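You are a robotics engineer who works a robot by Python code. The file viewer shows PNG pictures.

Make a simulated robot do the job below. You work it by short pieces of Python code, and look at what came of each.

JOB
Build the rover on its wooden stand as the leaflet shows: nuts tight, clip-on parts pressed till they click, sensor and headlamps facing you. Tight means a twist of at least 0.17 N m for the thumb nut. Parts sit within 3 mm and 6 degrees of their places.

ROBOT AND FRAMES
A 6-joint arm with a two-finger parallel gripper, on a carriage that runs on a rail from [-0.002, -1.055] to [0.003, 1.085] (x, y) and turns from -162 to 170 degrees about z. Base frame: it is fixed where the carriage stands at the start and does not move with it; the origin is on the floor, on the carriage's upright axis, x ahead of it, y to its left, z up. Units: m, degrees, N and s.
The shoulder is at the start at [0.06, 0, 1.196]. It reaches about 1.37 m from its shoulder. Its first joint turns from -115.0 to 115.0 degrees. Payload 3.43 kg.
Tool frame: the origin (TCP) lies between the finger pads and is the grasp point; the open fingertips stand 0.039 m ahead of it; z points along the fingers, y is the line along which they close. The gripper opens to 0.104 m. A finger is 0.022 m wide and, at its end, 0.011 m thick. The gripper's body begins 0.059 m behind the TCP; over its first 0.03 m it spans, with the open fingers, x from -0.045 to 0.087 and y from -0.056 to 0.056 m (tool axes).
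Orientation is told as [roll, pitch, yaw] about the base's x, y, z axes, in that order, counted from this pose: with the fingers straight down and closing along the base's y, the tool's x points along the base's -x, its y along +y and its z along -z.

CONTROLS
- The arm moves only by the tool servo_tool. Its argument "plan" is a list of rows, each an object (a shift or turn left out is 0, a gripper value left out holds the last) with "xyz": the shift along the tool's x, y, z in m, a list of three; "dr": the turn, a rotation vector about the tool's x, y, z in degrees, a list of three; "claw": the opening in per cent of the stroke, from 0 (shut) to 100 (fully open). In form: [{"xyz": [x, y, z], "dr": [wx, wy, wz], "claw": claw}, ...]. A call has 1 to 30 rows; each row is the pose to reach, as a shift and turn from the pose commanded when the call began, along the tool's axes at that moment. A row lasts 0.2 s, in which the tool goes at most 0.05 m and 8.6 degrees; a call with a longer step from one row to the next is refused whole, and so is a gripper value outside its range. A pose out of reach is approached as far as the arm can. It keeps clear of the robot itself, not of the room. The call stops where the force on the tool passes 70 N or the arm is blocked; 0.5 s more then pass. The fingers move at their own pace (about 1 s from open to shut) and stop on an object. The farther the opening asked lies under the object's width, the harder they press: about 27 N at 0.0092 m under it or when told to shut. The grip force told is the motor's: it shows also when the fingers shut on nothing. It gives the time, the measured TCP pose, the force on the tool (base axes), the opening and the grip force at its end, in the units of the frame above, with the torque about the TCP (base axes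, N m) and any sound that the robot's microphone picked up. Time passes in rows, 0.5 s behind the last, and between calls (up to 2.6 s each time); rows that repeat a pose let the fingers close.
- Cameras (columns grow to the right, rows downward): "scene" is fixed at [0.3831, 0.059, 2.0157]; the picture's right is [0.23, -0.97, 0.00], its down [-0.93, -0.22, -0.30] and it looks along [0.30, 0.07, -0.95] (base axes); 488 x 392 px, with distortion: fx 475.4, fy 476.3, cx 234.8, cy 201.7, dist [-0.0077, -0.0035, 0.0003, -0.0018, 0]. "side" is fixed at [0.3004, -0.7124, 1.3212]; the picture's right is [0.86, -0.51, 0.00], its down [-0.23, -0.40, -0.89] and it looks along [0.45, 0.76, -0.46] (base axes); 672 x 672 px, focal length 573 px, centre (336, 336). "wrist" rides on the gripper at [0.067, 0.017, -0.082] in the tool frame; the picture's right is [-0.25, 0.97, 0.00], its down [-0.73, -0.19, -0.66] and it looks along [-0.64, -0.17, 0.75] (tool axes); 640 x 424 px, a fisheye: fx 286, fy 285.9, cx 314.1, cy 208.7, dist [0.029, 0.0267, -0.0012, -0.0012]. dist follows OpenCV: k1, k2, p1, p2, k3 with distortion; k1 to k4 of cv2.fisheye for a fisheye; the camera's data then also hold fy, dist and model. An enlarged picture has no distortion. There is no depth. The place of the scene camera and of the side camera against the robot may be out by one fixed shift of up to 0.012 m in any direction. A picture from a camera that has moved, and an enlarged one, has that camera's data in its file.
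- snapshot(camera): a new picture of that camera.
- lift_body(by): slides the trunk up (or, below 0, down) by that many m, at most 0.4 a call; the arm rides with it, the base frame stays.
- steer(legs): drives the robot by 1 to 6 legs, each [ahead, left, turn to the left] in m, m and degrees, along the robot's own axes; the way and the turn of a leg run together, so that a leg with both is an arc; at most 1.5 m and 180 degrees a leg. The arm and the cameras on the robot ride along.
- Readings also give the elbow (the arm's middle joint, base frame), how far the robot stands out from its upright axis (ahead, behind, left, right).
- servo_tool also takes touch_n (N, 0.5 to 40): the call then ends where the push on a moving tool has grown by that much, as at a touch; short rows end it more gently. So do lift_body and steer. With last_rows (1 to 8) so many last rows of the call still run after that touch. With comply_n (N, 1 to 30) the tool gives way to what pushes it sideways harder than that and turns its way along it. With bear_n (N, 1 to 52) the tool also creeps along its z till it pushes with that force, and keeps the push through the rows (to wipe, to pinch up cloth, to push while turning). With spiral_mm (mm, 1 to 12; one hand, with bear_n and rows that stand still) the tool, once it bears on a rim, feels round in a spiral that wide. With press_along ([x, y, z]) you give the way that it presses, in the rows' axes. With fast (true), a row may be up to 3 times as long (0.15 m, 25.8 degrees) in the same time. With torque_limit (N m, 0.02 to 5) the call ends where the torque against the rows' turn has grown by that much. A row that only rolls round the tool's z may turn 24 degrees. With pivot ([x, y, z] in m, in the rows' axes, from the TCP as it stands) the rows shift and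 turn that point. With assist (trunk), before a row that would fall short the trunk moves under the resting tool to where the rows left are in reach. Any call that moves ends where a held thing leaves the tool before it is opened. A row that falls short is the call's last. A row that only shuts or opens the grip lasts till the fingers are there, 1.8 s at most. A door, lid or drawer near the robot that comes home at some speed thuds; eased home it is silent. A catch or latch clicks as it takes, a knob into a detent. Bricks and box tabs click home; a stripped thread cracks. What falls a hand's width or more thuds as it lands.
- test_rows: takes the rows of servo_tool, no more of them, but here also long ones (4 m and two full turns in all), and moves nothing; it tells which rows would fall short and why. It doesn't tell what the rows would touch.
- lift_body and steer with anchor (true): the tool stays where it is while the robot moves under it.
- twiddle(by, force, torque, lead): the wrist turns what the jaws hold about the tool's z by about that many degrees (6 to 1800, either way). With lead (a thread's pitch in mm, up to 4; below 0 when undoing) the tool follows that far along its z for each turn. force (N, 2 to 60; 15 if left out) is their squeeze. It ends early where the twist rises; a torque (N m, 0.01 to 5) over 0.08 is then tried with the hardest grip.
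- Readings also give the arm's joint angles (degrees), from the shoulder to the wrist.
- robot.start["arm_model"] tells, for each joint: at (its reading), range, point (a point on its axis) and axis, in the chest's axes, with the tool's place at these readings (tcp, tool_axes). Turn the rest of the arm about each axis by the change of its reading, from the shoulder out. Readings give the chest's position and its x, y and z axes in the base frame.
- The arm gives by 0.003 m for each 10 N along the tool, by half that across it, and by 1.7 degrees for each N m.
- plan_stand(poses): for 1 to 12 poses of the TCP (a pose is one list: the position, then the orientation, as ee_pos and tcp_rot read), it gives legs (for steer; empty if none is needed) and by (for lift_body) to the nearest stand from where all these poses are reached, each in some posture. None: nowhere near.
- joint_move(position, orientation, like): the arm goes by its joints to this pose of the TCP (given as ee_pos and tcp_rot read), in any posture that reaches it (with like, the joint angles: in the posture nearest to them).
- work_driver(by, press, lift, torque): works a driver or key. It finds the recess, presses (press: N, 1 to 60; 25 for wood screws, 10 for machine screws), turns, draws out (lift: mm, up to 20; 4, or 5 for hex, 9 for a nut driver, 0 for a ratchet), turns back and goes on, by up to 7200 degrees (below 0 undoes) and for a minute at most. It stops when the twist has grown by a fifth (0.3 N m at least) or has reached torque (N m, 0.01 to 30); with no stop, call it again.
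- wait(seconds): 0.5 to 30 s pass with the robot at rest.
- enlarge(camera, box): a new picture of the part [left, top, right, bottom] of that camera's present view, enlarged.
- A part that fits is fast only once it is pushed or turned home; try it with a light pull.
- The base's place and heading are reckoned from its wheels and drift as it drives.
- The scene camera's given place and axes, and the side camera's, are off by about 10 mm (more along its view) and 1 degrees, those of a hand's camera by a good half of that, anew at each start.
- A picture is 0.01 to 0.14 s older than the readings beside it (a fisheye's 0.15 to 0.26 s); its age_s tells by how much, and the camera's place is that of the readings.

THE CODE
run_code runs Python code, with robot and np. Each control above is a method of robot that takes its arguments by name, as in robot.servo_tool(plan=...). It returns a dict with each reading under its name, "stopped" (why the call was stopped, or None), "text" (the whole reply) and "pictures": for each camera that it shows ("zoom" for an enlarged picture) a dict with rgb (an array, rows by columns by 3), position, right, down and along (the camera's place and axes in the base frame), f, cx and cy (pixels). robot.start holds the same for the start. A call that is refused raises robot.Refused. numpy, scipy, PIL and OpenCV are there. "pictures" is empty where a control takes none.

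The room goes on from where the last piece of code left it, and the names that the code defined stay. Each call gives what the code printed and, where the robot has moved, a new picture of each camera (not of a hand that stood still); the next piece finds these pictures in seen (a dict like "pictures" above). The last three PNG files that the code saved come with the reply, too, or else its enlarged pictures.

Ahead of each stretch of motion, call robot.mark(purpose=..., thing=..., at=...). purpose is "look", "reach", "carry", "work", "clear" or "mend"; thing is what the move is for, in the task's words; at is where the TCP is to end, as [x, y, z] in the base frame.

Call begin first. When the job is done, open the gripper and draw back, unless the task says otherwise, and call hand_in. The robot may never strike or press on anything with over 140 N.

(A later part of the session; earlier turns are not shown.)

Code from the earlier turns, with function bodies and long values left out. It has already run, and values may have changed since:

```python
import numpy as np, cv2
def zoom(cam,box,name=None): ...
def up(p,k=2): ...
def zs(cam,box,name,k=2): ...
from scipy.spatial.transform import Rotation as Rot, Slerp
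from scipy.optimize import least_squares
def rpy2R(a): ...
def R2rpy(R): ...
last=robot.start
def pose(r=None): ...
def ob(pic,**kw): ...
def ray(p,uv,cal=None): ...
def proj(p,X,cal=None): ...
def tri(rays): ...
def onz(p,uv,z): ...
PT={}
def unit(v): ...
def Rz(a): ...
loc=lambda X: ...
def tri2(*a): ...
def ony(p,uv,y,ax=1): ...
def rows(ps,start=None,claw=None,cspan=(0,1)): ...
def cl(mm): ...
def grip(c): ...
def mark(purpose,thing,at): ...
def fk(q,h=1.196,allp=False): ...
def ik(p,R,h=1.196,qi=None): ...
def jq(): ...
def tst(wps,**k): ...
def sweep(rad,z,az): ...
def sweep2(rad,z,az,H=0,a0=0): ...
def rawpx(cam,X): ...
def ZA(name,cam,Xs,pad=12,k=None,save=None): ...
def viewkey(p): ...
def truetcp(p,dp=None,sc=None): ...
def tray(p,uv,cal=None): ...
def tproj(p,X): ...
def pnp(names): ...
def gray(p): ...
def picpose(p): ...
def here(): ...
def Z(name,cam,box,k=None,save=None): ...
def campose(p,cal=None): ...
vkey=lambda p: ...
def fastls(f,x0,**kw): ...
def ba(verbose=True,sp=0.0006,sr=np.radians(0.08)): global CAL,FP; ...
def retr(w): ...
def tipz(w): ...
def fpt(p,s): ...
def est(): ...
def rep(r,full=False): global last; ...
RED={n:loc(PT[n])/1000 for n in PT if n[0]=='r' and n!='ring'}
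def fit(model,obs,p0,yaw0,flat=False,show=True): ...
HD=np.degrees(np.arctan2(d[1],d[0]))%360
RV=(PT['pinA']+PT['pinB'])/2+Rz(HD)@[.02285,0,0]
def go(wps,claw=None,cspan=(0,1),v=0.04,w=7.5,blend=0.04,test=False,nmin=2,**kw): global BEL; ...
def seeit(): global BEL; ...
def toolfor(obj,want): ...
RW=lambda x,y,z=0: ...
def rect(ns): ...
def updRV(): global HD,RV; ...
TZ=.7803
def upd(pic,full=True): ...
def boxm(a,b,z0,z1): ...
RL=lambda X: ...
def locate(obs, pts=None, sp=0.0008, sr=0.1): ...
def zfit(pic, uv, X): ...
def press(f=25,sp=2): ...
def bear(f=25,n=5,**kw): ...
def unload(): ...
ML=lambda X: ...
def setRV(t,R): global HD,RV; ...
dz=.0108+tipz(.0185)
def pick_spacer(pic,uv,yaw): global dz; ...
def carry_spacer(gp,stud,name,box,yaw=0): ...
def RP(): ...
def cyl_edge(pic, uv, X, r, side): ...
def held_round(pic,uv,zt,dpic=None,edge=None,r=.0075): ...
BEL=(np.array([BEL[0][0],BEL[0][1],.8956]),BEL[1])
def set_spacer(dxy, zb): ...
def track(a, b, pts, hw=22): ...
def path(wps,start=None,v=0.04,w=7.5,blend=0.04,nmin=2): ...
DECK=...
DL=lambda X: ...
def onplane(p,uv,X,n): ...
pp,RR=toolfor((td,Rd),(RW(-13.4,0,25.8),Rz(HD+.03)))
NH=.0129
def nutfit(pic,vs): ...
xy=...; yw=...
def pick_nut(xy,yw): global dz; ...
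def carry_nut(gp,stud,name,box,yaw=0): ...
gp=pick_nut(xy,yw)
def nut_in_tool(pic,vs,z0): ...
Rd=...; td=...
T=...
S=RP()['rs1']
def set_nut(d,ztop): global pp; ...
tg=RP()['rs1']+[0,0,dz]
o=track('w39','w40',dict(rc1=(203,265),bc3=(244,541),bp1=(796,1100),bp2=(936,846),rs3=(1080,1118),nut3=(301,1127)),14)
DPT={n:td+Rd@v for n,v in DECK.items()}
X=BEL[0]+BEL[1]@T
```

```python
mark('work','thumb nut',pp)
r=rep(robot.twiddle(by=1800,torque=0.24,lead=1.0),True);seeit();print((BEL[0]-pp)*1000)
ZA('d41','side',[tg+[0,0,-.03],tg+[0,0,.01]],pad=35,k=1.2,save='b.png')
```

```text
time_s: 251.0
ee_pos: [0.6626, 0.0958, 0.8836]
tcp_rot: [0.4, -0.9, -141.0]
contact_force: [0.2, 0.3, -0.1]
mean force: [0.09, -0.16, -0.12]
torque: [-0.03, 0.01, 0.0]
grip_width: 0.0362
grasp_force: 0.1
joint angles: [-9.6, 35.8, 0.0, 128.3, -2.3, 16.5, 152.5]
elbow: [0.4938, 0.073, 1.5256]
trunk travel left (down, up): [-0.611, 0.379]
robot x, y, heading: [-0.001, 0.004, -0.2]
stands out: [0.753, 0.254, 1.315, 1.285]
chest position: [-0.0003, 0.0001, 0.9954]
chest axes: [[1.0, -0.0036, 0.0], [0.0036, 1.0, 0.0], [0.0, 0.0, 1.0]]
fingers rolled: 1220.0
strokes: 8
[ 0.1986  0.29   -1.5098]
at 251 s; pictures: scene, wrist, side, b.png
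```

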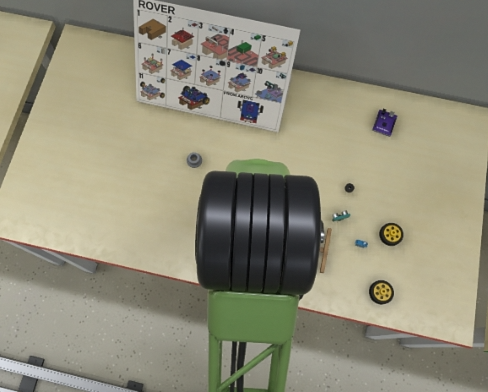

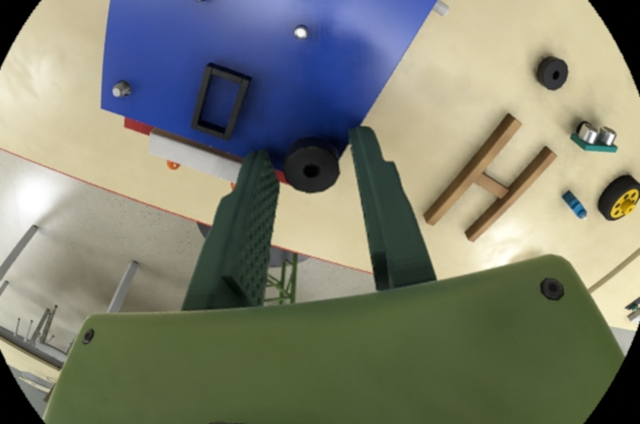

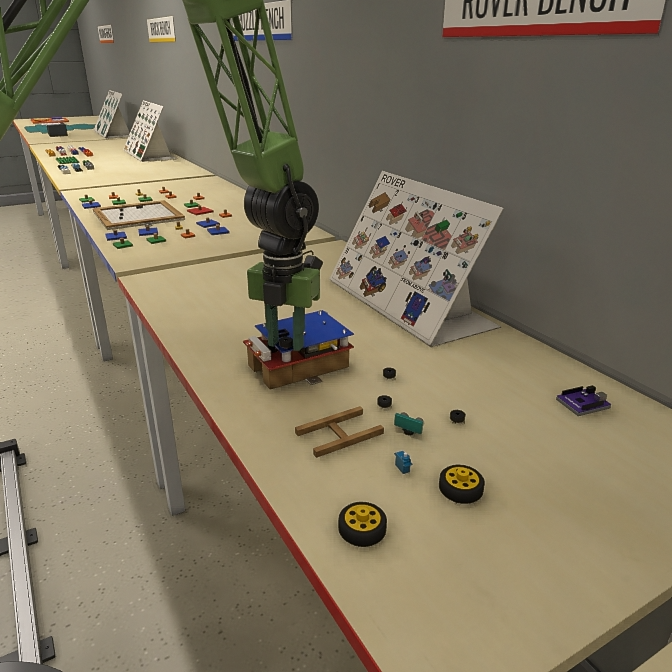

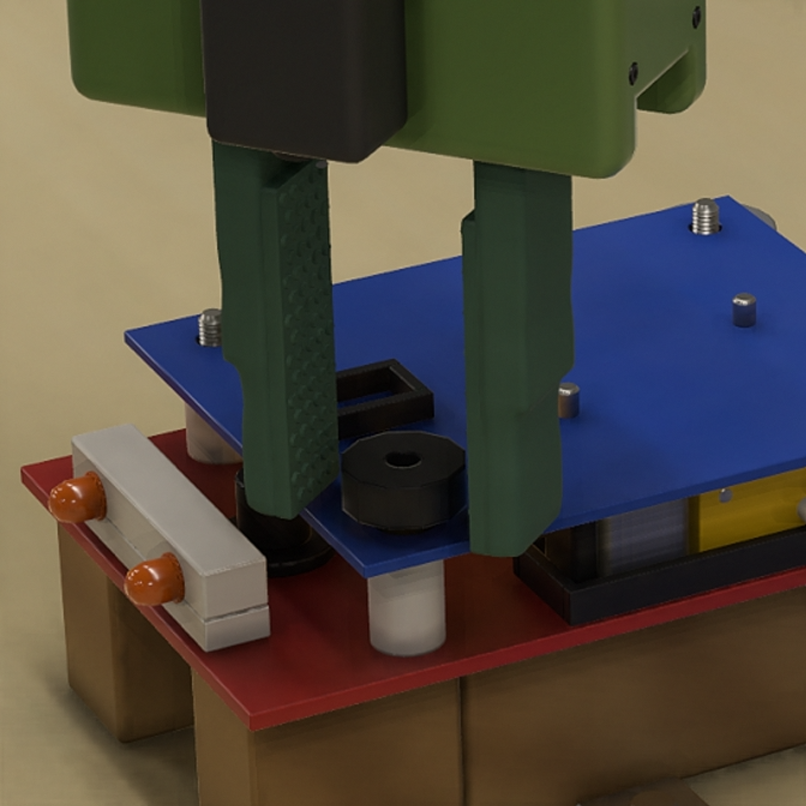

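```python
print(r['stopped'],{k:v for k,v in r.items() if k not in('text','pictures')}.keys())
t,R=fit(RED,{'d41':dict(rc1=(248,717),rc2=(20,467),rs2=(210,313),rs3=(706,202))},RV,HD,flat=True)
X,e=zfit('d41',(403,459),RP()['rs1']);print(RL(X),e)
X,e=zfit('d41',(706,202),RP()['rs3']);print(RL(X),e)
X,e=zfit('d41',(210,313),RP()['rs2']);print(RL(X),e)
print(RL(BEL[0]),R2rpy(BEL[1]))
```

```text
None dict_keys(['stopped', 'time_s', 'ee_pos', 'tcp_rot', 'contact_force', 'mean force', 'torque', 'grip_width', 'grasp_force', 'joint angles', 'elbow', 'trunk travel left (down, up)', 'robot x, y, heading', 'stands out', 'chest position', 'chest axes', 'fingers rolled', 'strokes'])
fit [  0.7069   0.1421   0.8294 179.1908] rms 0.5 []
[45.44 46.99 39.65] 0.0002635602597978204
[-72.02 -47.09  31.9 ] 2.2574263680974276e-05
[ 45.52 -47.23  31.97] 0.0003501174580086455
[45.   47.   54.95] [   0.2985   -0.8631 -141.0203]
at 251 s; pictures: none, as the robot has not moved
```

```python
def yawnow(): return R2rpy(BEL[1])[2]
def rewind(deg,up_=0.0,stud=None):
    global BEL
    y=yawnow();p=BEL[0].copy()+[0,0,up_]
    n=int(np.ceil(deg/22))+1;s=np.r_[0,np.cumsum(np.minimum(1,np.minimum(np.arange(n)+1,n-np.arange(n))/2.))];s=s/s[-1]
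    p0,R0_=BEL;R1=rpy2R([0,0,y])
    r=rep(robot.servo_tool(plan=rows([(p,R1)],start=BEL)+[{'xyz':(R0_.T@(p-p0)).tolist(),'dr':Rot.from_matrix(R0_.T@rpy2R([0,0,y+deg*a])).as_rotvec(degrees=True).tolist()} for a in s[1:]]))
    BEL=(p,rpy2R([0,0,y+deg]));return r
mark('work','thumb nut',pp)
rewind(180,.0025)
r=rep(robot.twiddle(by=900,torque=0.24,lead=1.0));seeit();print(RL(BEL[0]))
ZA('d42','side',[tg+[0,0,-.03],tg+[0,0,.01]],pad=35,k=1.2,save='b.png')
```

```text
t 253.8 p [0.6622, 0.0962, 0.8874] [0.3, 0.0, 39.1] F [0.1, -0.5, 0.2] T [0.01, 0.03, 0.01] w 0.0362 0.0 q6 -31.1 
t 276.6 p [0.663, 0.0968, 0.8864] [0.1, -0.2, 23.1] F [-1.0, -0.9, -0.3] T [0.0, -0.01, 0.0] w 0.0351 0.1 q6 -14.4 ['mean force: [0.22, 0.28, 0.0]', 'fingers rolled: 250.0', 'strokes: 4']
[44.46 46.98 57.76]
at 277 s; pictures: scene, wrist, side, b.png
```

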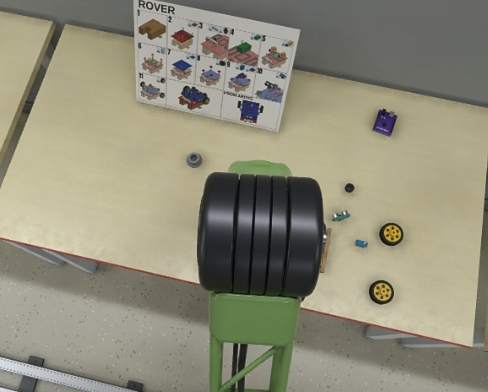

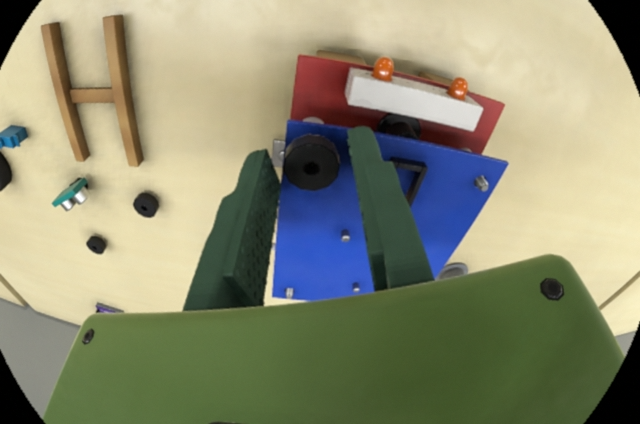

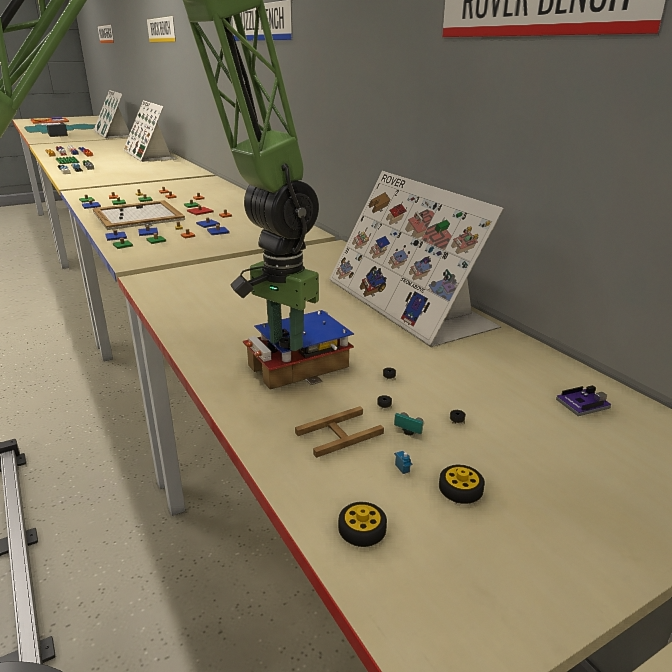

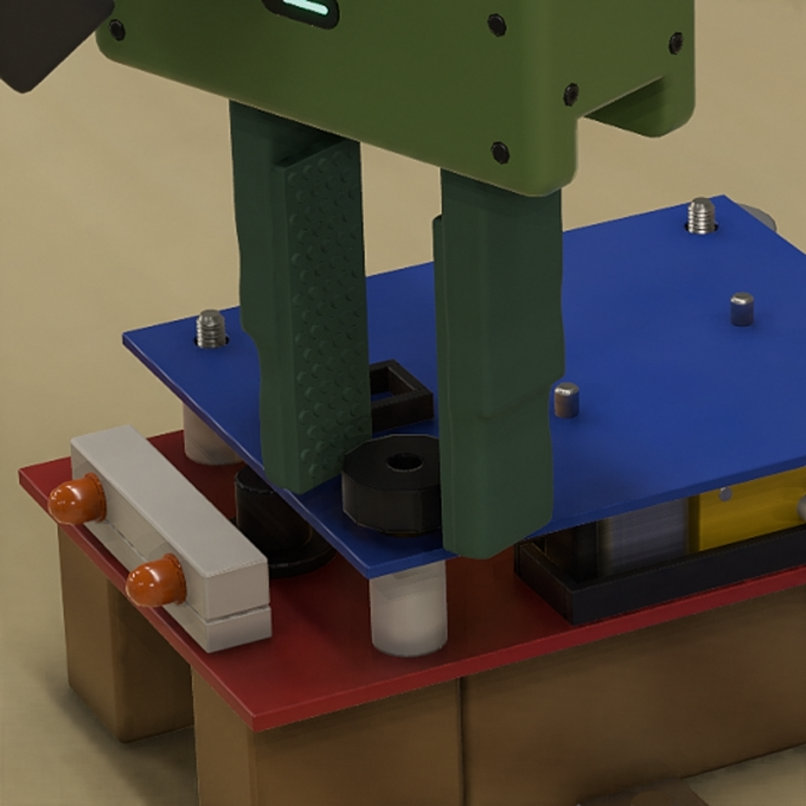

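```python
print(r['stopped']);print(r['text'][-400:])
X,e=zfit('d42',(404,462),RP()['rs1']);print(RL(X),e)
```

```text
the twist at the wrist rose to the torque asked for
, 0.0, 128.5, 0.5, 15.8, -14.4]
elbow: [0.4961, 0.0663, 1.5301]
trunk travel left (down, up): [-0.611, 0.379]
robot x, y, heading: [-0.001, 0.004, -0.2]
stands out: [0.723, 0.254, 1.315, 1.285]
chest position: [-0.0003, 0.0001, 0.9954]
chest axes: [[1.0, -0.0036, 0.0], [0.0036, 1.0, 0.0], [0.0, 0.0, 1.0]]
fingers rolled: 250.0
strokes: 4
stopped: the twist at the wrist rose to the torque asked for
[45.36 47.03 38.99] 0.00017742281227250595
at 277 s; pictures: none, as the robot has not moved
```

```python
def to_nut(name,pic):
    n=PT[name]
    mark('clear','thumb nut',BEL[0]+[0,0,.03])
    mark('reach','thumb nut',[n[0],n[1],TZ+.031])
    u=unit(np.r_[(n-BEL[0])[:2],0])
    go([(BEL[0]+[0,0,.035],None),(np.array([n[0],n[1],.915])-u*.012,[0,0,0]),([n[0],n[1],TZ+.062],None)],claw=cl(38),cspan=(.3,1),blend=.015)
    Z(pic,'wrist',[245,70,385,210],k=1.2,save='a.png')
def pick_nut(xy,yw):
    global dz
    dz=.0058+tipz(.024);gp=np.array([xy[0],xy[1],TZ+dz])
    mark('reach','thumb nut',gp)
    go([(gp+[0,0,.016],[0,0,yw]),(gp,None)],v=.012,blend=.005)
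    grip(cl(10));return gp
to_nut('nut3','w43')
ZA('d43','side',[RW(x,y,z) for x in(-85,85) for y in(-60,60) for z in (0,45)],pad=2,k=1.5,save='b.png')
```

```text
t 278.9 p [0.8329, 0.0285, 0.8414] [0.1, 0.0, 0.0] F [-0.4, 0.5, 0.2] T [-0.01, 0.03, -0.01] w 0.0384 0.1 q6 1.9
at 279 s; pictures: scene, wrist, side, a.png, b.png
```

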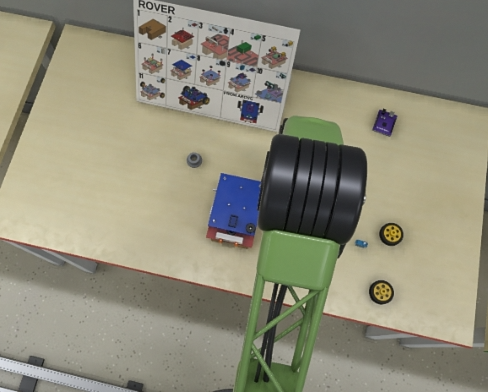

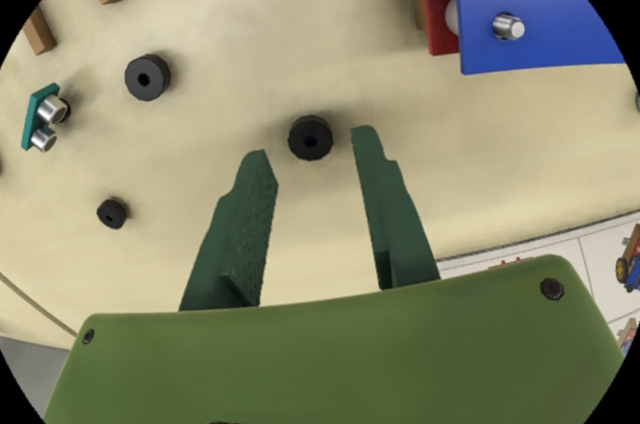

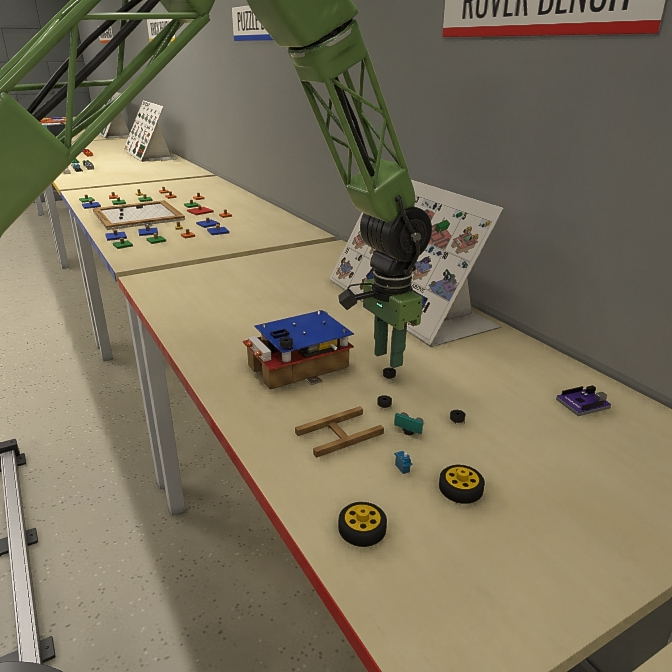

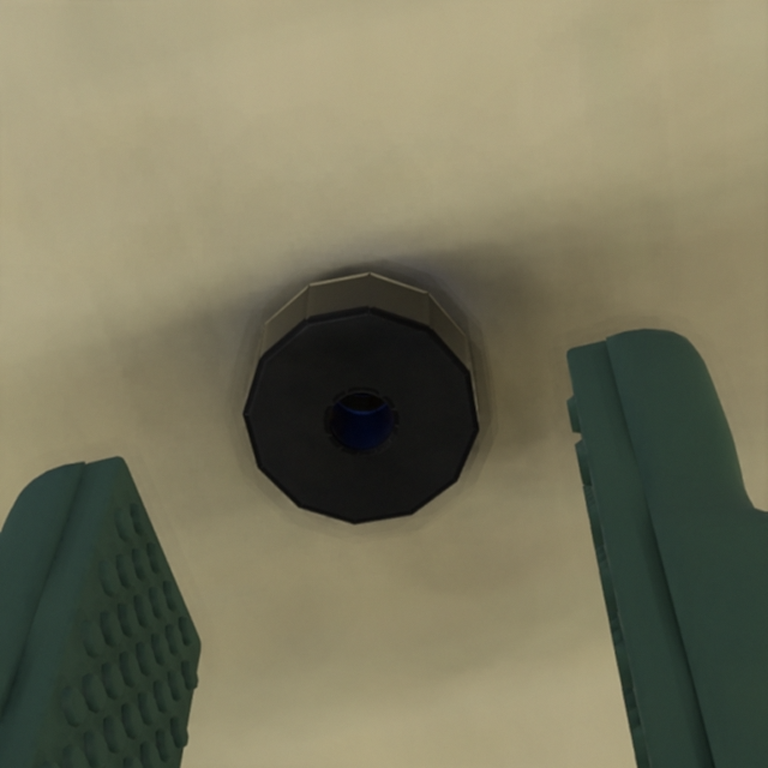

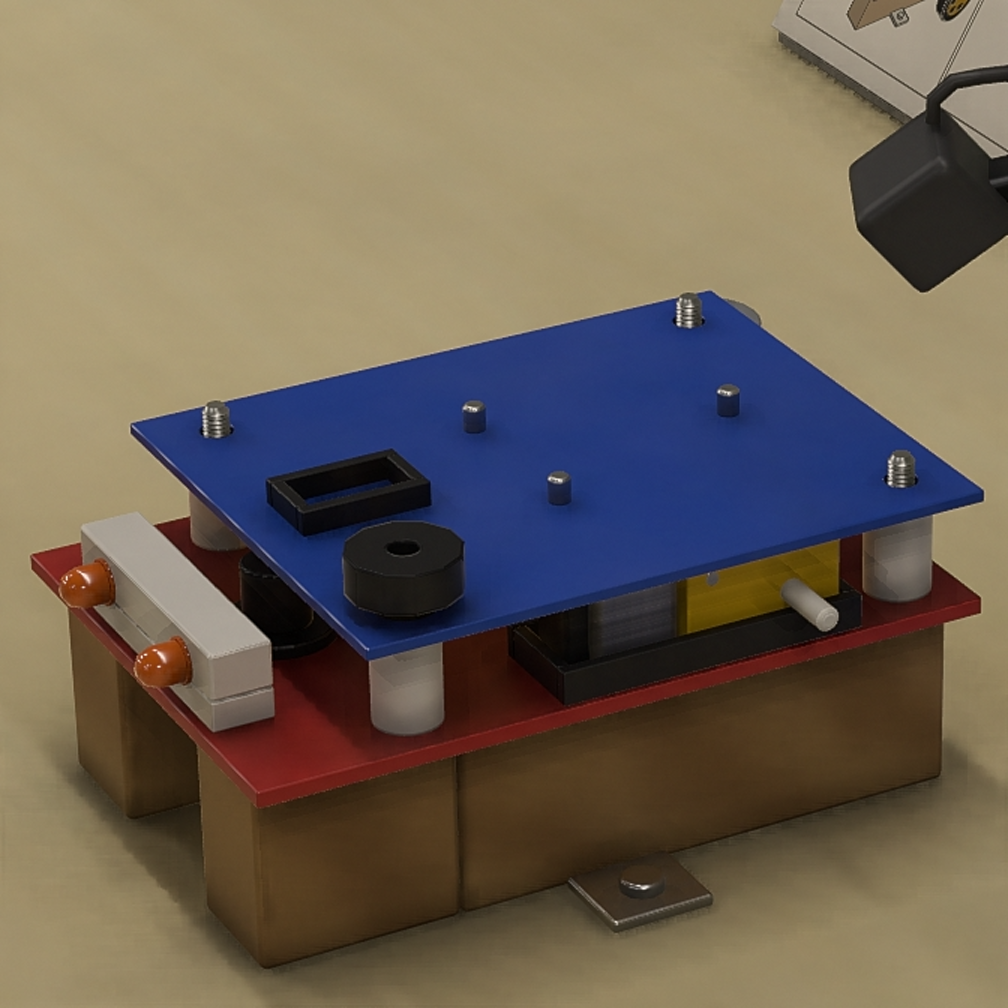

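```python
def fit2(model,obs,p0,yaw0):
    oo=[(p,n,np.array(uv,float)) for p,d in obs.items() for n,uv in d.items()]
    un=lambda x:(np.array([x[0],x[1],p0[2]]),Rz(x[2]))
    def f(x):
        t,R=un(x);return np.concatenate([proj(p,t+R@model[n])-uv for p,n,uv in oo])
    s=least_squares(f,[p0[0],p0[1],yaw0],x_scale=[1e-3,1e-3,1],loss='soft_l1',f_scale=3)
    print('fit2',s.x.round(4),'rms',np.sqrt(np.mean(s.fun**2)).round(1),[(p,n,e.round().tolist()) for (p,n,_),e in zip(oo,s.fun.reshape(-1,2)) if np.linalg.norm(e)>5]);return un(s.x)
RV[2]=.8285
t,R=fit2(RED,{'d43':dict(rc1=(255,794),rc2=(30,554),rc4=(981,601),rs2=(215,405),rs3=(688,296),rs4=(901,454))},RV,HD);setRV(t,R)
td,Rd=fit2(DECK,{'d43':dict(bc3=(368,650),bc4=(131,426),bc1=(711,291),bc2=(984,491),bp1=(728,388),bp2=(474,404),bp3=(559,475))},RW(-13.4,0,25.8),HD);print(RL(td))
seeit()
xy,yw=nutfit('w43',[(244,415),(260,361),(305,319),(368,307),(429,326),(470,371),(479,427),(459,479),(414,513),(355,522),(298,505),(258,465)])
gp=pick_nut(xy,yw)
if .021<last['grip_width']<.028: carry_nut(gp,'rs3','44',[110,0,390,260])
```

```text
fit2 [  0.7076   0.144  179.7158] rms 0.7 []
fit2 [  0.7214   0.1443 179.991 ] rms 1.2 []
[-13.76  -0.32  25.8 ]
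nut [0.8351 0.0287] R 12.28 flats yaw -3.1 res 0.00026
t 280.5 p [0.8353, 0.0262, 0.8111] [0.1, 0.1, -2.8] F [-0.4, -1.0, 0.3] T [0.02, 0.01, 0.02] w 0.0384 0.0 q6 4.6 
t 281.3 p [0.8353, 0.0262, 0.8109] [0.1, 0.1, -2.8] F [-0.3, 0.3, 0.9] T [0.01, -0.01, 0.02] w 0.0242 27.2 q6 4.6 ['mean force: [-0.23, 0.03, 0.19]']
t 283.8 p [0.779, 0.19, 0.897] [0.1, 0.2, 0.0] F [0.3, -0.2, -1.3] T [-0.01, 0.02, -0.05] w 0.0242 27.3 q6 14.7
at 284 s; pictures: scene, wrist, side, a.png, b.png
```

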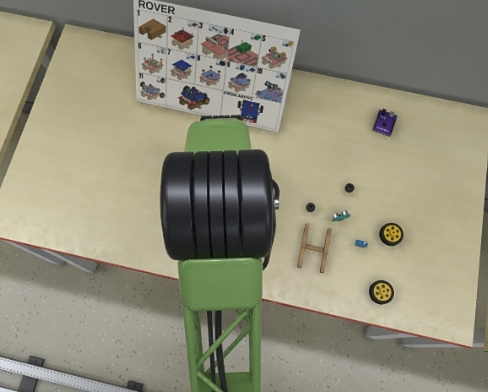

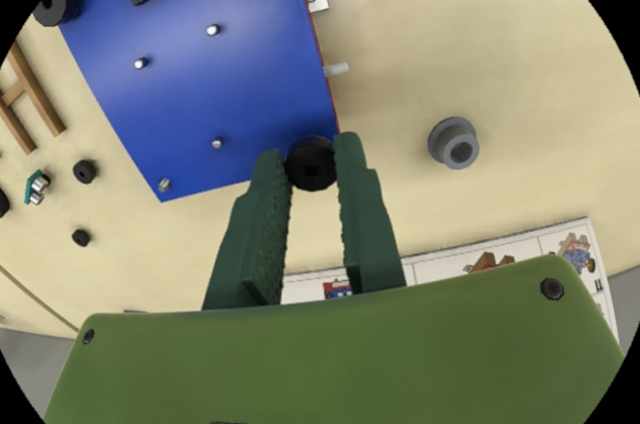

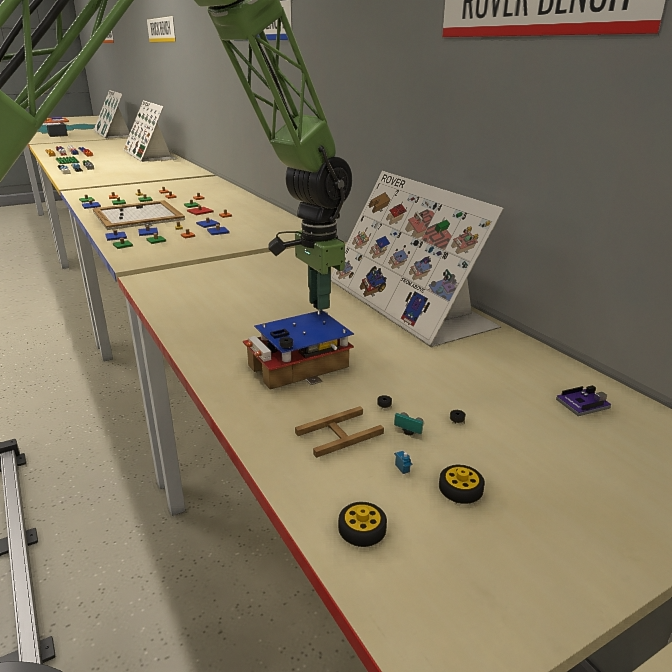

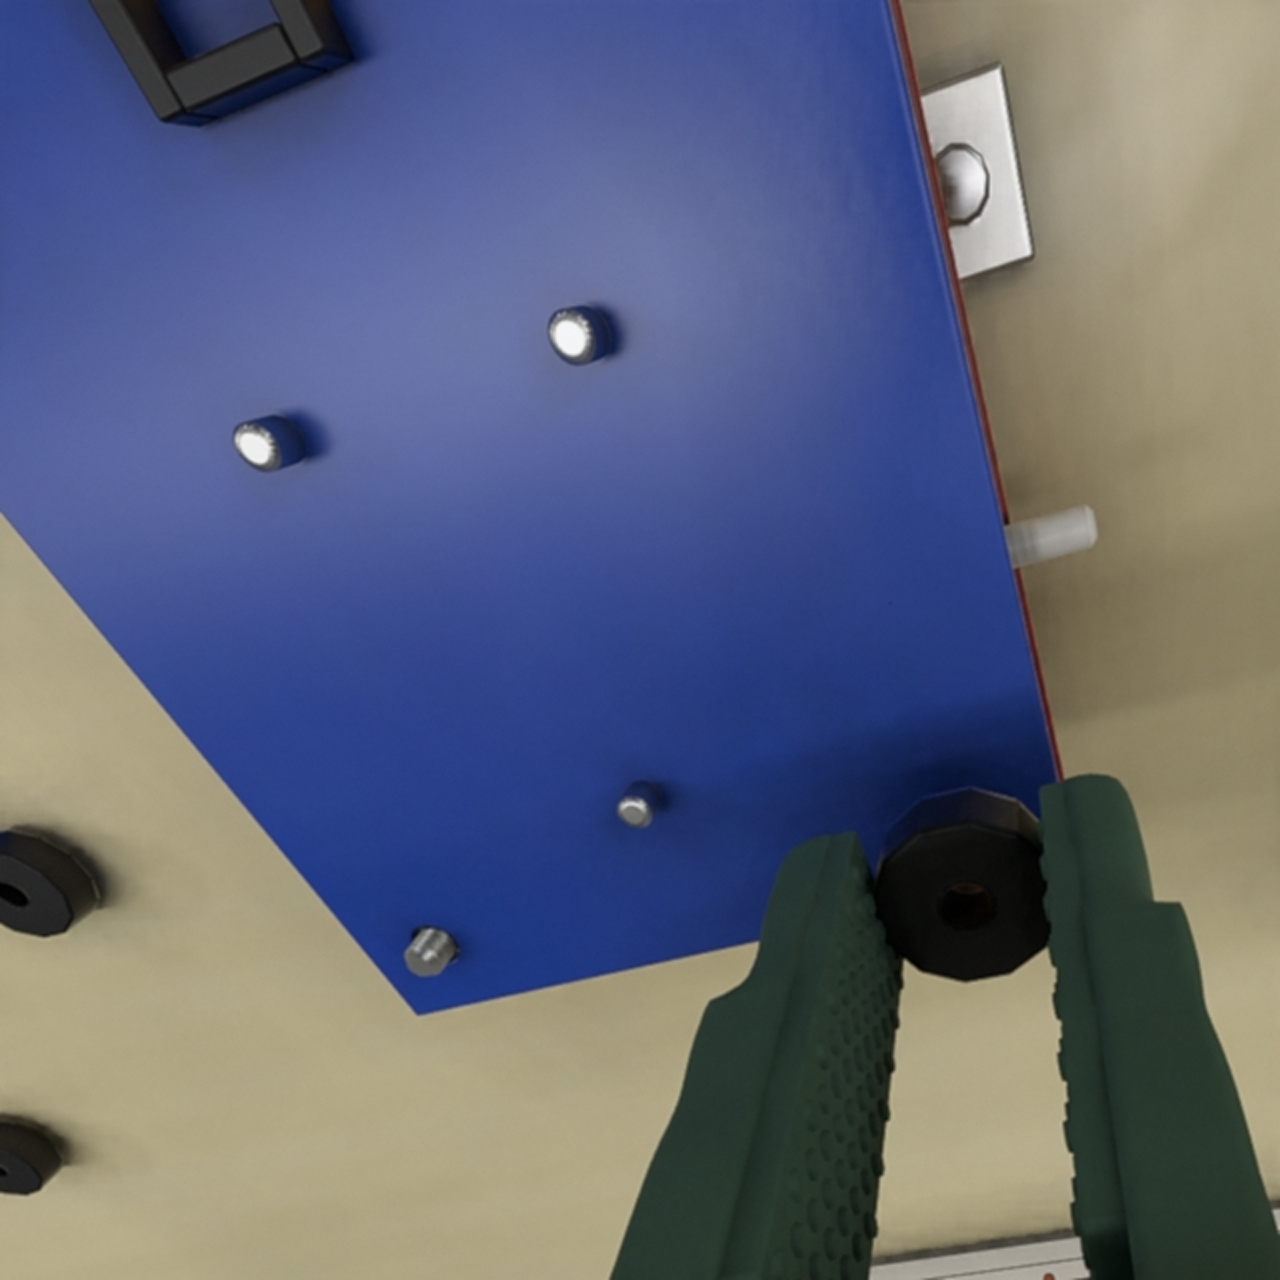

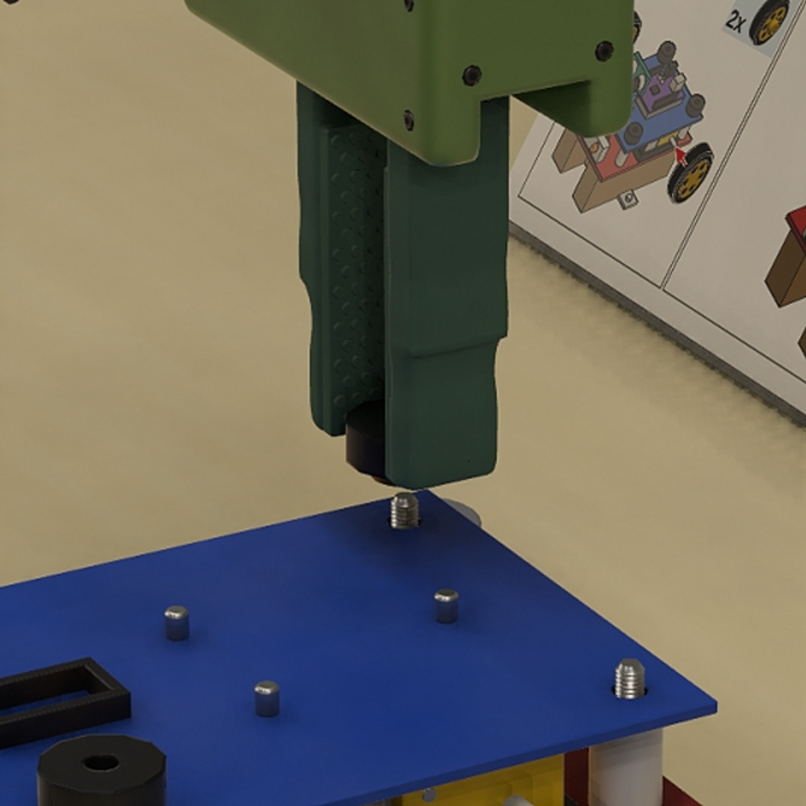

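```python
DPT={n:td+Rd@v for n,v in DECK.items()}
def place_nut(name,stud,lm,vs,edge,stud_uv):
    global T,S,X
    locate({'w'+name:lm},{**RP(),**DPT})
    T=nut_in_tool('w'+name,vs,.0178)
    X=BEL[0]+BEL[1]@T;S=RP()[stud];d=RL(S)-RL(X);print(RL(X),d)
    e1=cyl_edge('d'+name,edge,X,.0122,-1);e2=cyl_edge('d'+name,stud_uv,S,0,0);print(e1[0],e2[0])
    d[0]+=.5*(e1[0]-e2[0])/e1[1][0]
    if abs(e1[0]-e2[0])<1.2: return set_nut(d,RL(X)[2])
e=place_nut('44','rs3',dict(bp2=(570,337),bp3=(254,448),bp1=(634,812),rs4=(424,961),bc2=(418,1016),nut2=(10,894)),[(968,822),(966,982),(919,835),(886,866),(875,906),(887,944),(920,973),(1011,970),(1016,832)],(346,440),(404,497))
```

```text
dp [ 0.53 -0.52  0.85 -0.17 -0.01 -0.16] [('rs4', [-10.0, 2.0])]
nut in tool [-0.58 -0.08 18.26] 15.1 2.8
[-71.98 -46.62  50.75] [ -0.02  -0.48 -18.55]
-0.33822289802625144 -0.02936672856691715
t 285.6 p [0.7794, 0.1898, 0.8888] [0.1, 0.2, 0.0] F [0.1, -0.6, 0.4] T [-0.03, -0.02, 0.03] w 0.0238 26.4 q6 14.8 ["stopped in row 6: the force on the tool changed by as much as was asked; the commanded pose now lies on the row's line, as far along as the tool got"]
over the seat [ 0.4065 -0.1582  3.0973]
at 286 s; pictures: scene, wrist, side
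```

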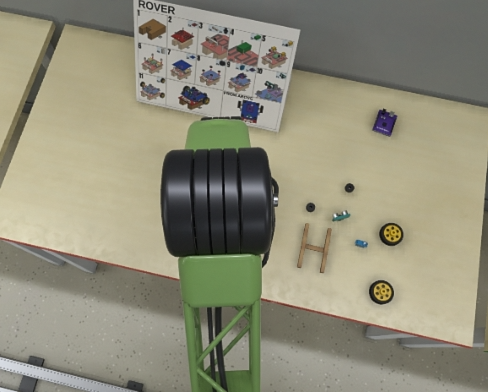

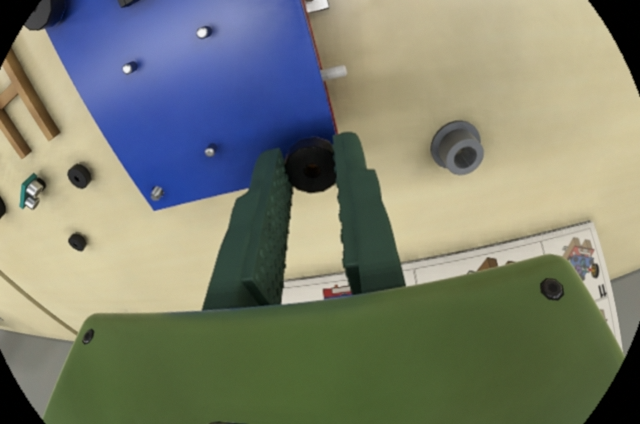

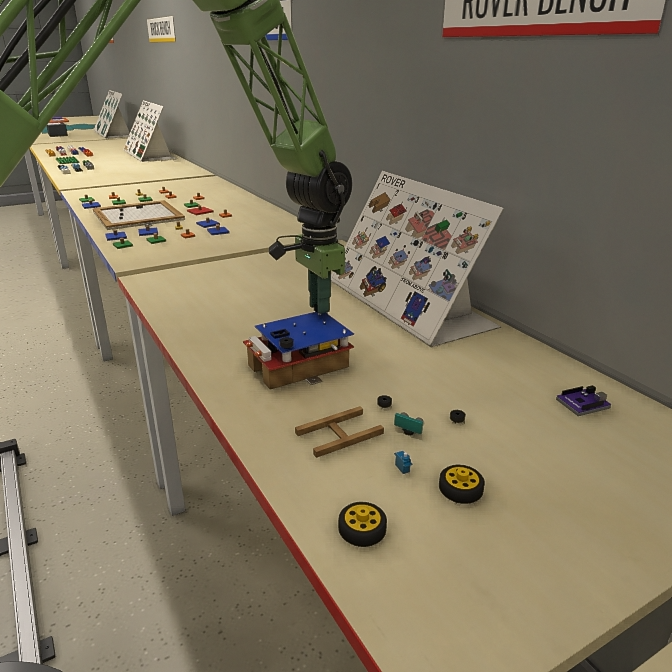

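```python
mark('work','thumb nut',pp)
r=rep(robot.twiddle(by=1800,torque=0.24,lead=1.0)); print(r['stopped']); print(r['text'][:900]); seeit()
import inspect
```

```text
t 350.3 p [0.7816, 0.1906, 0.8838] [-0.1, 0.9, -131.0] F [0.6, -0.1, -0.5] T [0.02, -0.02, -0.01] w 0.0354 0.0 q6 144.2 ['mean force: [-0.02, 0.2, -0.38]', 'fingers rolled: 1210.0', 'strokes: 8']
None
time_s: 350.3
ee_pos: [0.7816, 0.1906, 0.8838]
tcp_rot: [-0.1, 0.9, -131.0]
contact_force: [0.6, -0.1, -0.5]
mean force: [-0.02, 0.2, -0.38]
torque: [0.02, -0.02, -0.01]
grip_width: 0.0354
grasp_force: 0.0
joint angles: [-14.8, 41.1, 0.0, 111.2, 1.6, 27.0, 144.2]
elbow: [0.5306, 0.1232, 1.485]
trunk travel left (down, up): [-0.611, 0.379]
robot x, y, heading: [-0.001, 0.004, -0.2]
stands out: [0.864, 0.254, 1.315, 1.285]
chest position: [-0.0003, 0.0001, 0.9954]
chest axes: [[1.0, -0.0036, 0.0], [0.0036, 1.0, 0.0], [0.0, 0.0, 1.0]]
fingers rolled: 1210.0
strokes: 8
at 350 s; pictures: scene, wrist, side
```

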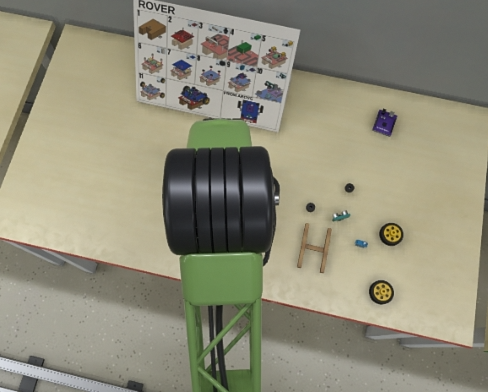

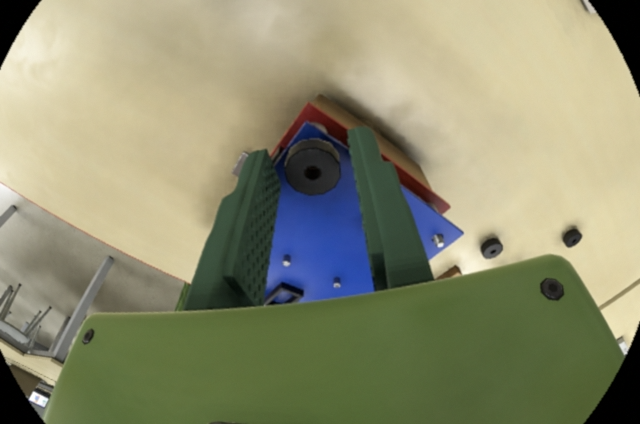

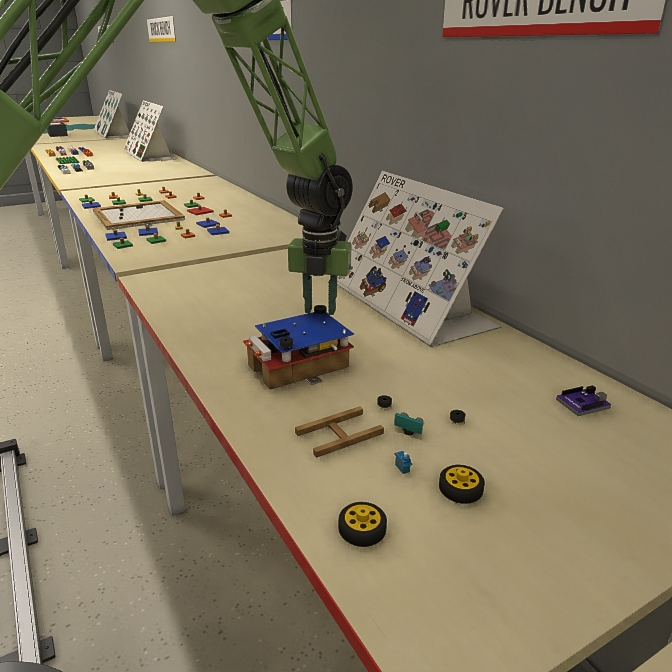

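```python
print(BEL[0],pp, est())
BEL=(np.array([pp[0],pp[1],BEL[0][2]]),BEL[1]) if np.linalg.norm(BEL[0][:2]-pp[:2])>.003 else BEL
rewind(180,.002)
r=rep(robot.twiddle(by=900,torque=0.24,lead=1.0)); print(r['stopped']); seeit()
ZA('n2t','side',[RW(-72,-47,20),RW(-72,-47,45)],pad=30,k=1.2,save='a.png')
```

```text
[0.7819 0.1912 0.8838] [0.7795 0.1909 0.8855] (array([0.7819, 0.1912, 0.8838]), array([[ 0.6556,  0.7551,  0.0085],
       [ 0.7549, -0.6556,  0.0149],
       [ 0.0168, -0.0034, -0.9999]]))
t 353.2 p [0.7802, 0.1885, 0.8869] [-0.2, 0.1, 49.5] F [-0.1, -0.1, 0.2] T [0.0, -0.01, -0.02] w 0.0354 0.1 q6 -34.4 
t 376.5 p [0.7799, 0.1901, 0.8861] [-0.1, 0.0, 21.7] F [0.2, -0.4, 0.1] T [-0.02, 0.04, 0.01] w 0.0354 0.1 q6 -6.5 ['mean force: [0.13, 0.25, -0.11]', 'fingers rolled: 250.0', 'strokes: 4']
the twist at the wrist rose to the torque asked for
at 377 s; pictures: scene, wrist, side, a.png
```

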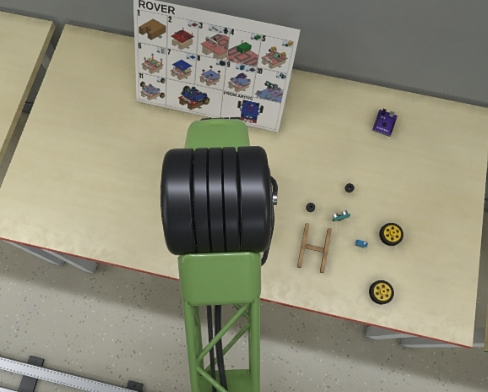

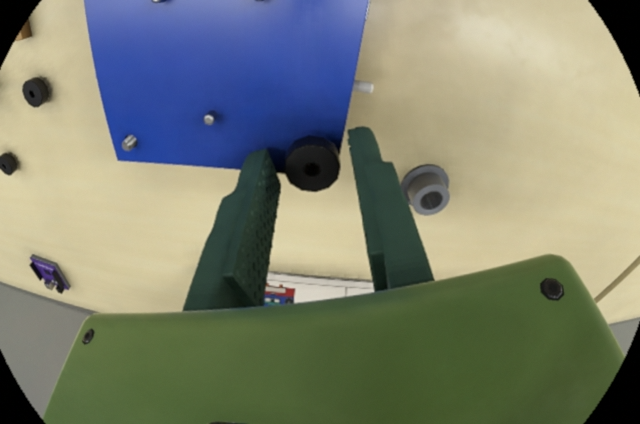

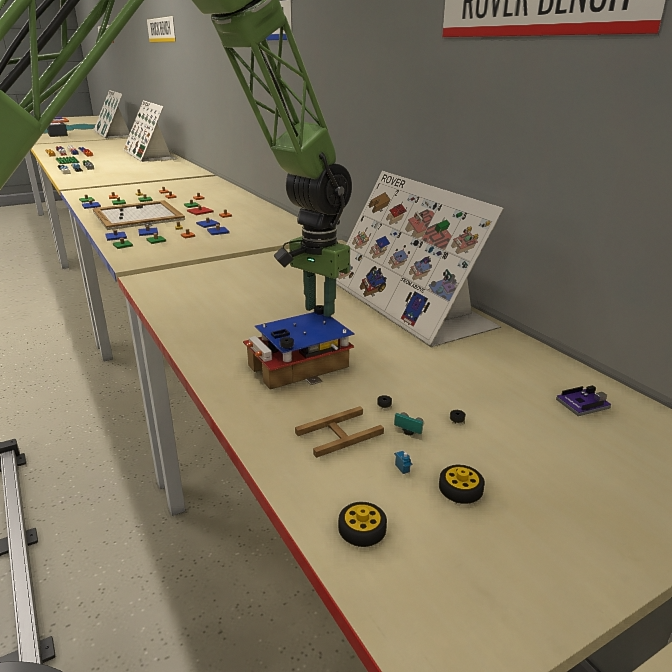

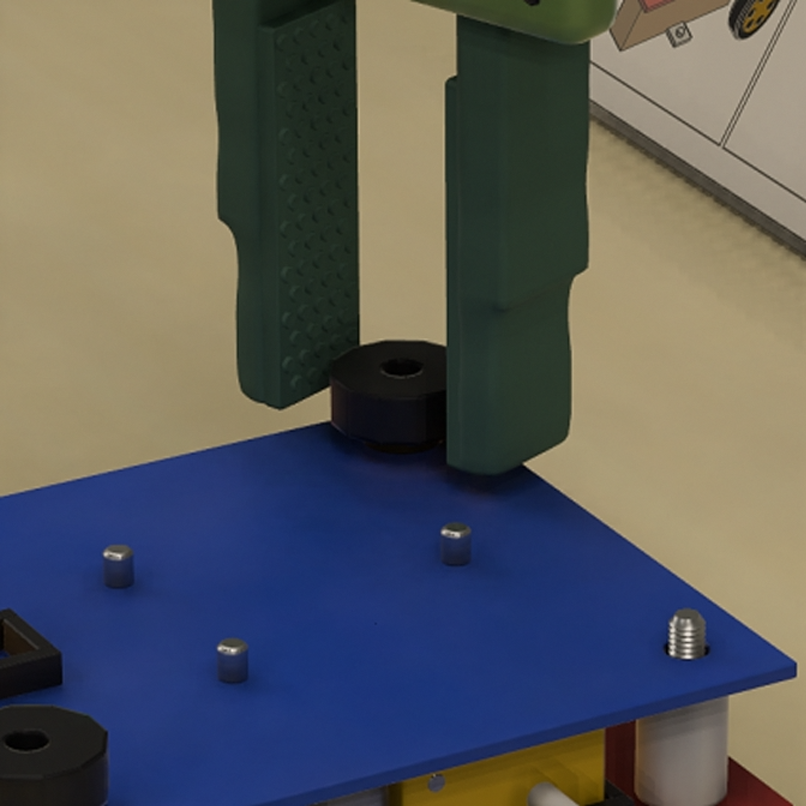

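```python
print(RL([*RW(-72,-47.1,0)[:2],0]), zfit('n2t',(402,368),RW(-72,-47.1,39)))
```

```text
[ -72.   -47.1 -828.5] (array([0.7801, 0.1906, 0.8679]), np.float64(0.00031120145369079516))
at 377 s; pictures: none, as the robot has not moved
```

```python
to_nut('nut2','w40')
```

```text
t 379.6 p [0.7724, -0.0482, 0.8438] [0.0, 0.1, 0.5] F [-0.1, 0.4, -0.2] T [-0.01, 0.05, 0.01] w 0.0386 0.0 q6 -4.1
at 380 s; pictures: scene, wrist, side, a.png
```

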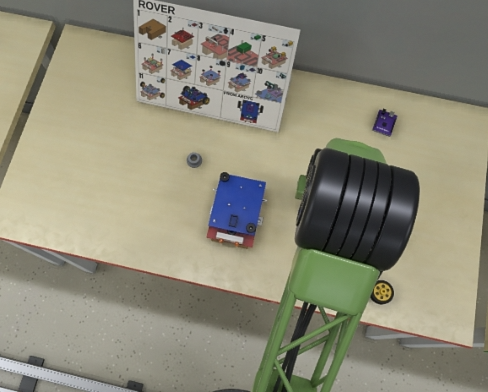

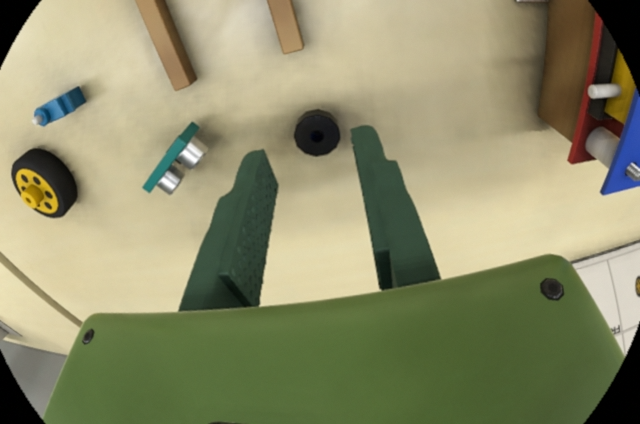

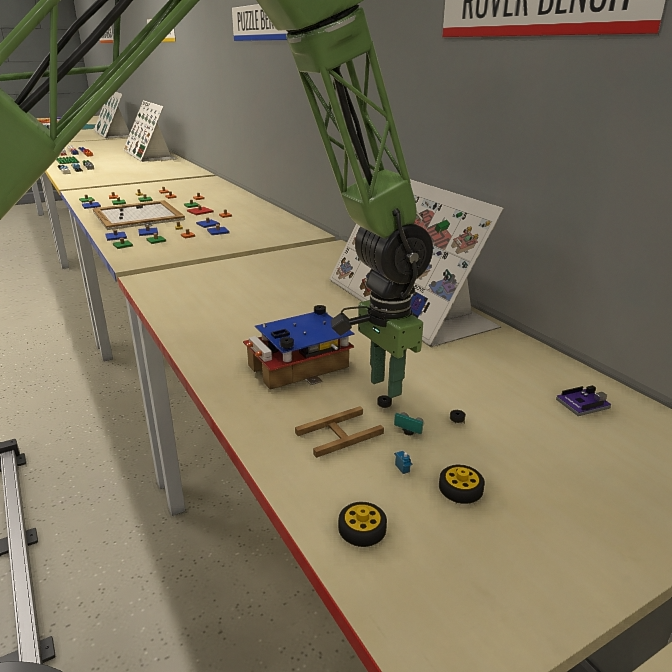

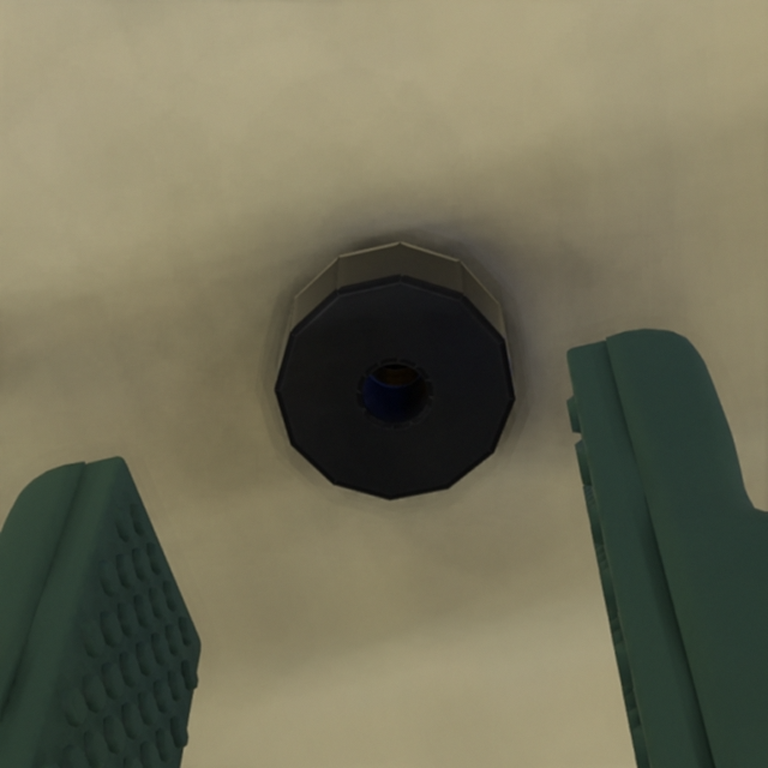

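```python
seeit(); xy,yw=nutfit('w40',[(402,275),(463,293),(504,338),(515,398),(494,452),(449,488),(391,499),(333,484),(291,444),(276,388),(292,331),(337,289)])
ZA('d40','side',[RW(80,-60,0),RW(80,60,0),RW(-85,60,0),RW(-85,-60,40)],pad=8,k=1.6,save='a.png')
print({k:v for k,v in DECK.items()}); print(RED); print(DPT); print(td,Rd)
```

```text
nut [ 0.7737 -0.0453] R 12.53 flats yaw -1.2 res 0.00022
{'bh1': array([-0.0586, -0.0471,  0.    ]), 'bh2': array([-0.0586,  0.0471,  0.    ]), 'bh3': array([0.0586, 0.0471, 0.    ]), 'bh4': array([ 0.0586, -0.0471,  0.    ]), 'bc1': array([-0.0715, -0.0598,  0.    ]), 'bc2': array([-0.0715,  0.0598,  0.    ]), 'bc3': array([0.0731, 0.0598, 0.    ]), 'bc4': array([ 0.0731, -0.0598,  0.    ]), 'bp1': array([-0.0427,  0.    ,  0.0058]), 'bp2': array([ 0.0095, -0.02  ,  0.0058]), 'bp3': array([0.0095, 0.02  , 0.0058])}
{'rc1': array([0.085, 0.06 , 0.   ]), 'rc2': array([ 0.085, -0.06 ,  0.   ]), 'rc3': array([-0.085, -0.06 ,  0.   ]), 'rc4': array([-0.085,  0.06 ,  0.   ]), 'rs1': array([0.0452, 0.0471, 0.0322]), 'rs2': array([ 0.0452, -0.0471,  0.0322]), 'rs3': array([-0.072 , -0.0471,  0.0322]), 'rs4': array([-0.072 ,  0.0471,  0.0322]), 'rp1': array([0.0765, 0.024 , 0.0061]), 'rp2': array([ 0.0765, -0.024 ,  0.0061]), 'rh1': array([0.0536, 0.    , 0.    ]), 'rh2': array([0.0243, 0.    , 0.    ]), 'rh3': array([-0.07,  0.  ,  0.  ]), 'mLFo': array([0.0153, 0.0588, 0.008 ]), 'mLFi': array([0.0153, 0.0332, 0.008 ]), 'mLBo': array([-0.0553,  0.0588,  0.008 ]), 'mLBi': array([-0.0553,  0.0332,  0.008 ]), 'mRFo': array([ 0.0153, -0.0588,  0.008 ]), 'mRFi': array([ 0.0153, -0.0332,  0.008 ]), 'mRBo': array([-0.0553, -0.0588,  0.008 ]), 'mRBi': array([-0.0553, -0.0332,  0.008 ]), 'bFL': array([0.0094, 0.0174, 0.006 ]), 'bFR': array([ 0.0094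, -0.0174,  0.006 ])}
{'bh1': array([0.78  , 0.1914, 0.8543]), 'bh2': array([0.78  , 0.0972, 0.8543]), 'bh3': array([0.6628, 0.0972, 0.8543]), 'bh4': array([0.6628, 0.1914, 0.8543]), 'bc1': array([0.7929, 0.2041, 0.8543]), 'bc2': array([0.7929, 0.0845, 0.8543]), 'bc3': array([0.6483, 0.0845, 0.8543]), 'bc4': array([0.6483, 0.2041, 0.8543]), 'bp1': array([0.7641, 0.1443, 0.8601]), 'bp2': array([0.7119, 0.1643, 0.8601]), 'bp3': array([0.7119, 0.1243, 0.8601])}
[0.7214 0.1443 0.8543] [[-1.     -0.0002  0.    ]
 [ 0.0002 -1.      0.    ]
 [ 0.      0.      1.    ]]
at 380 s; pictures: a.png
```

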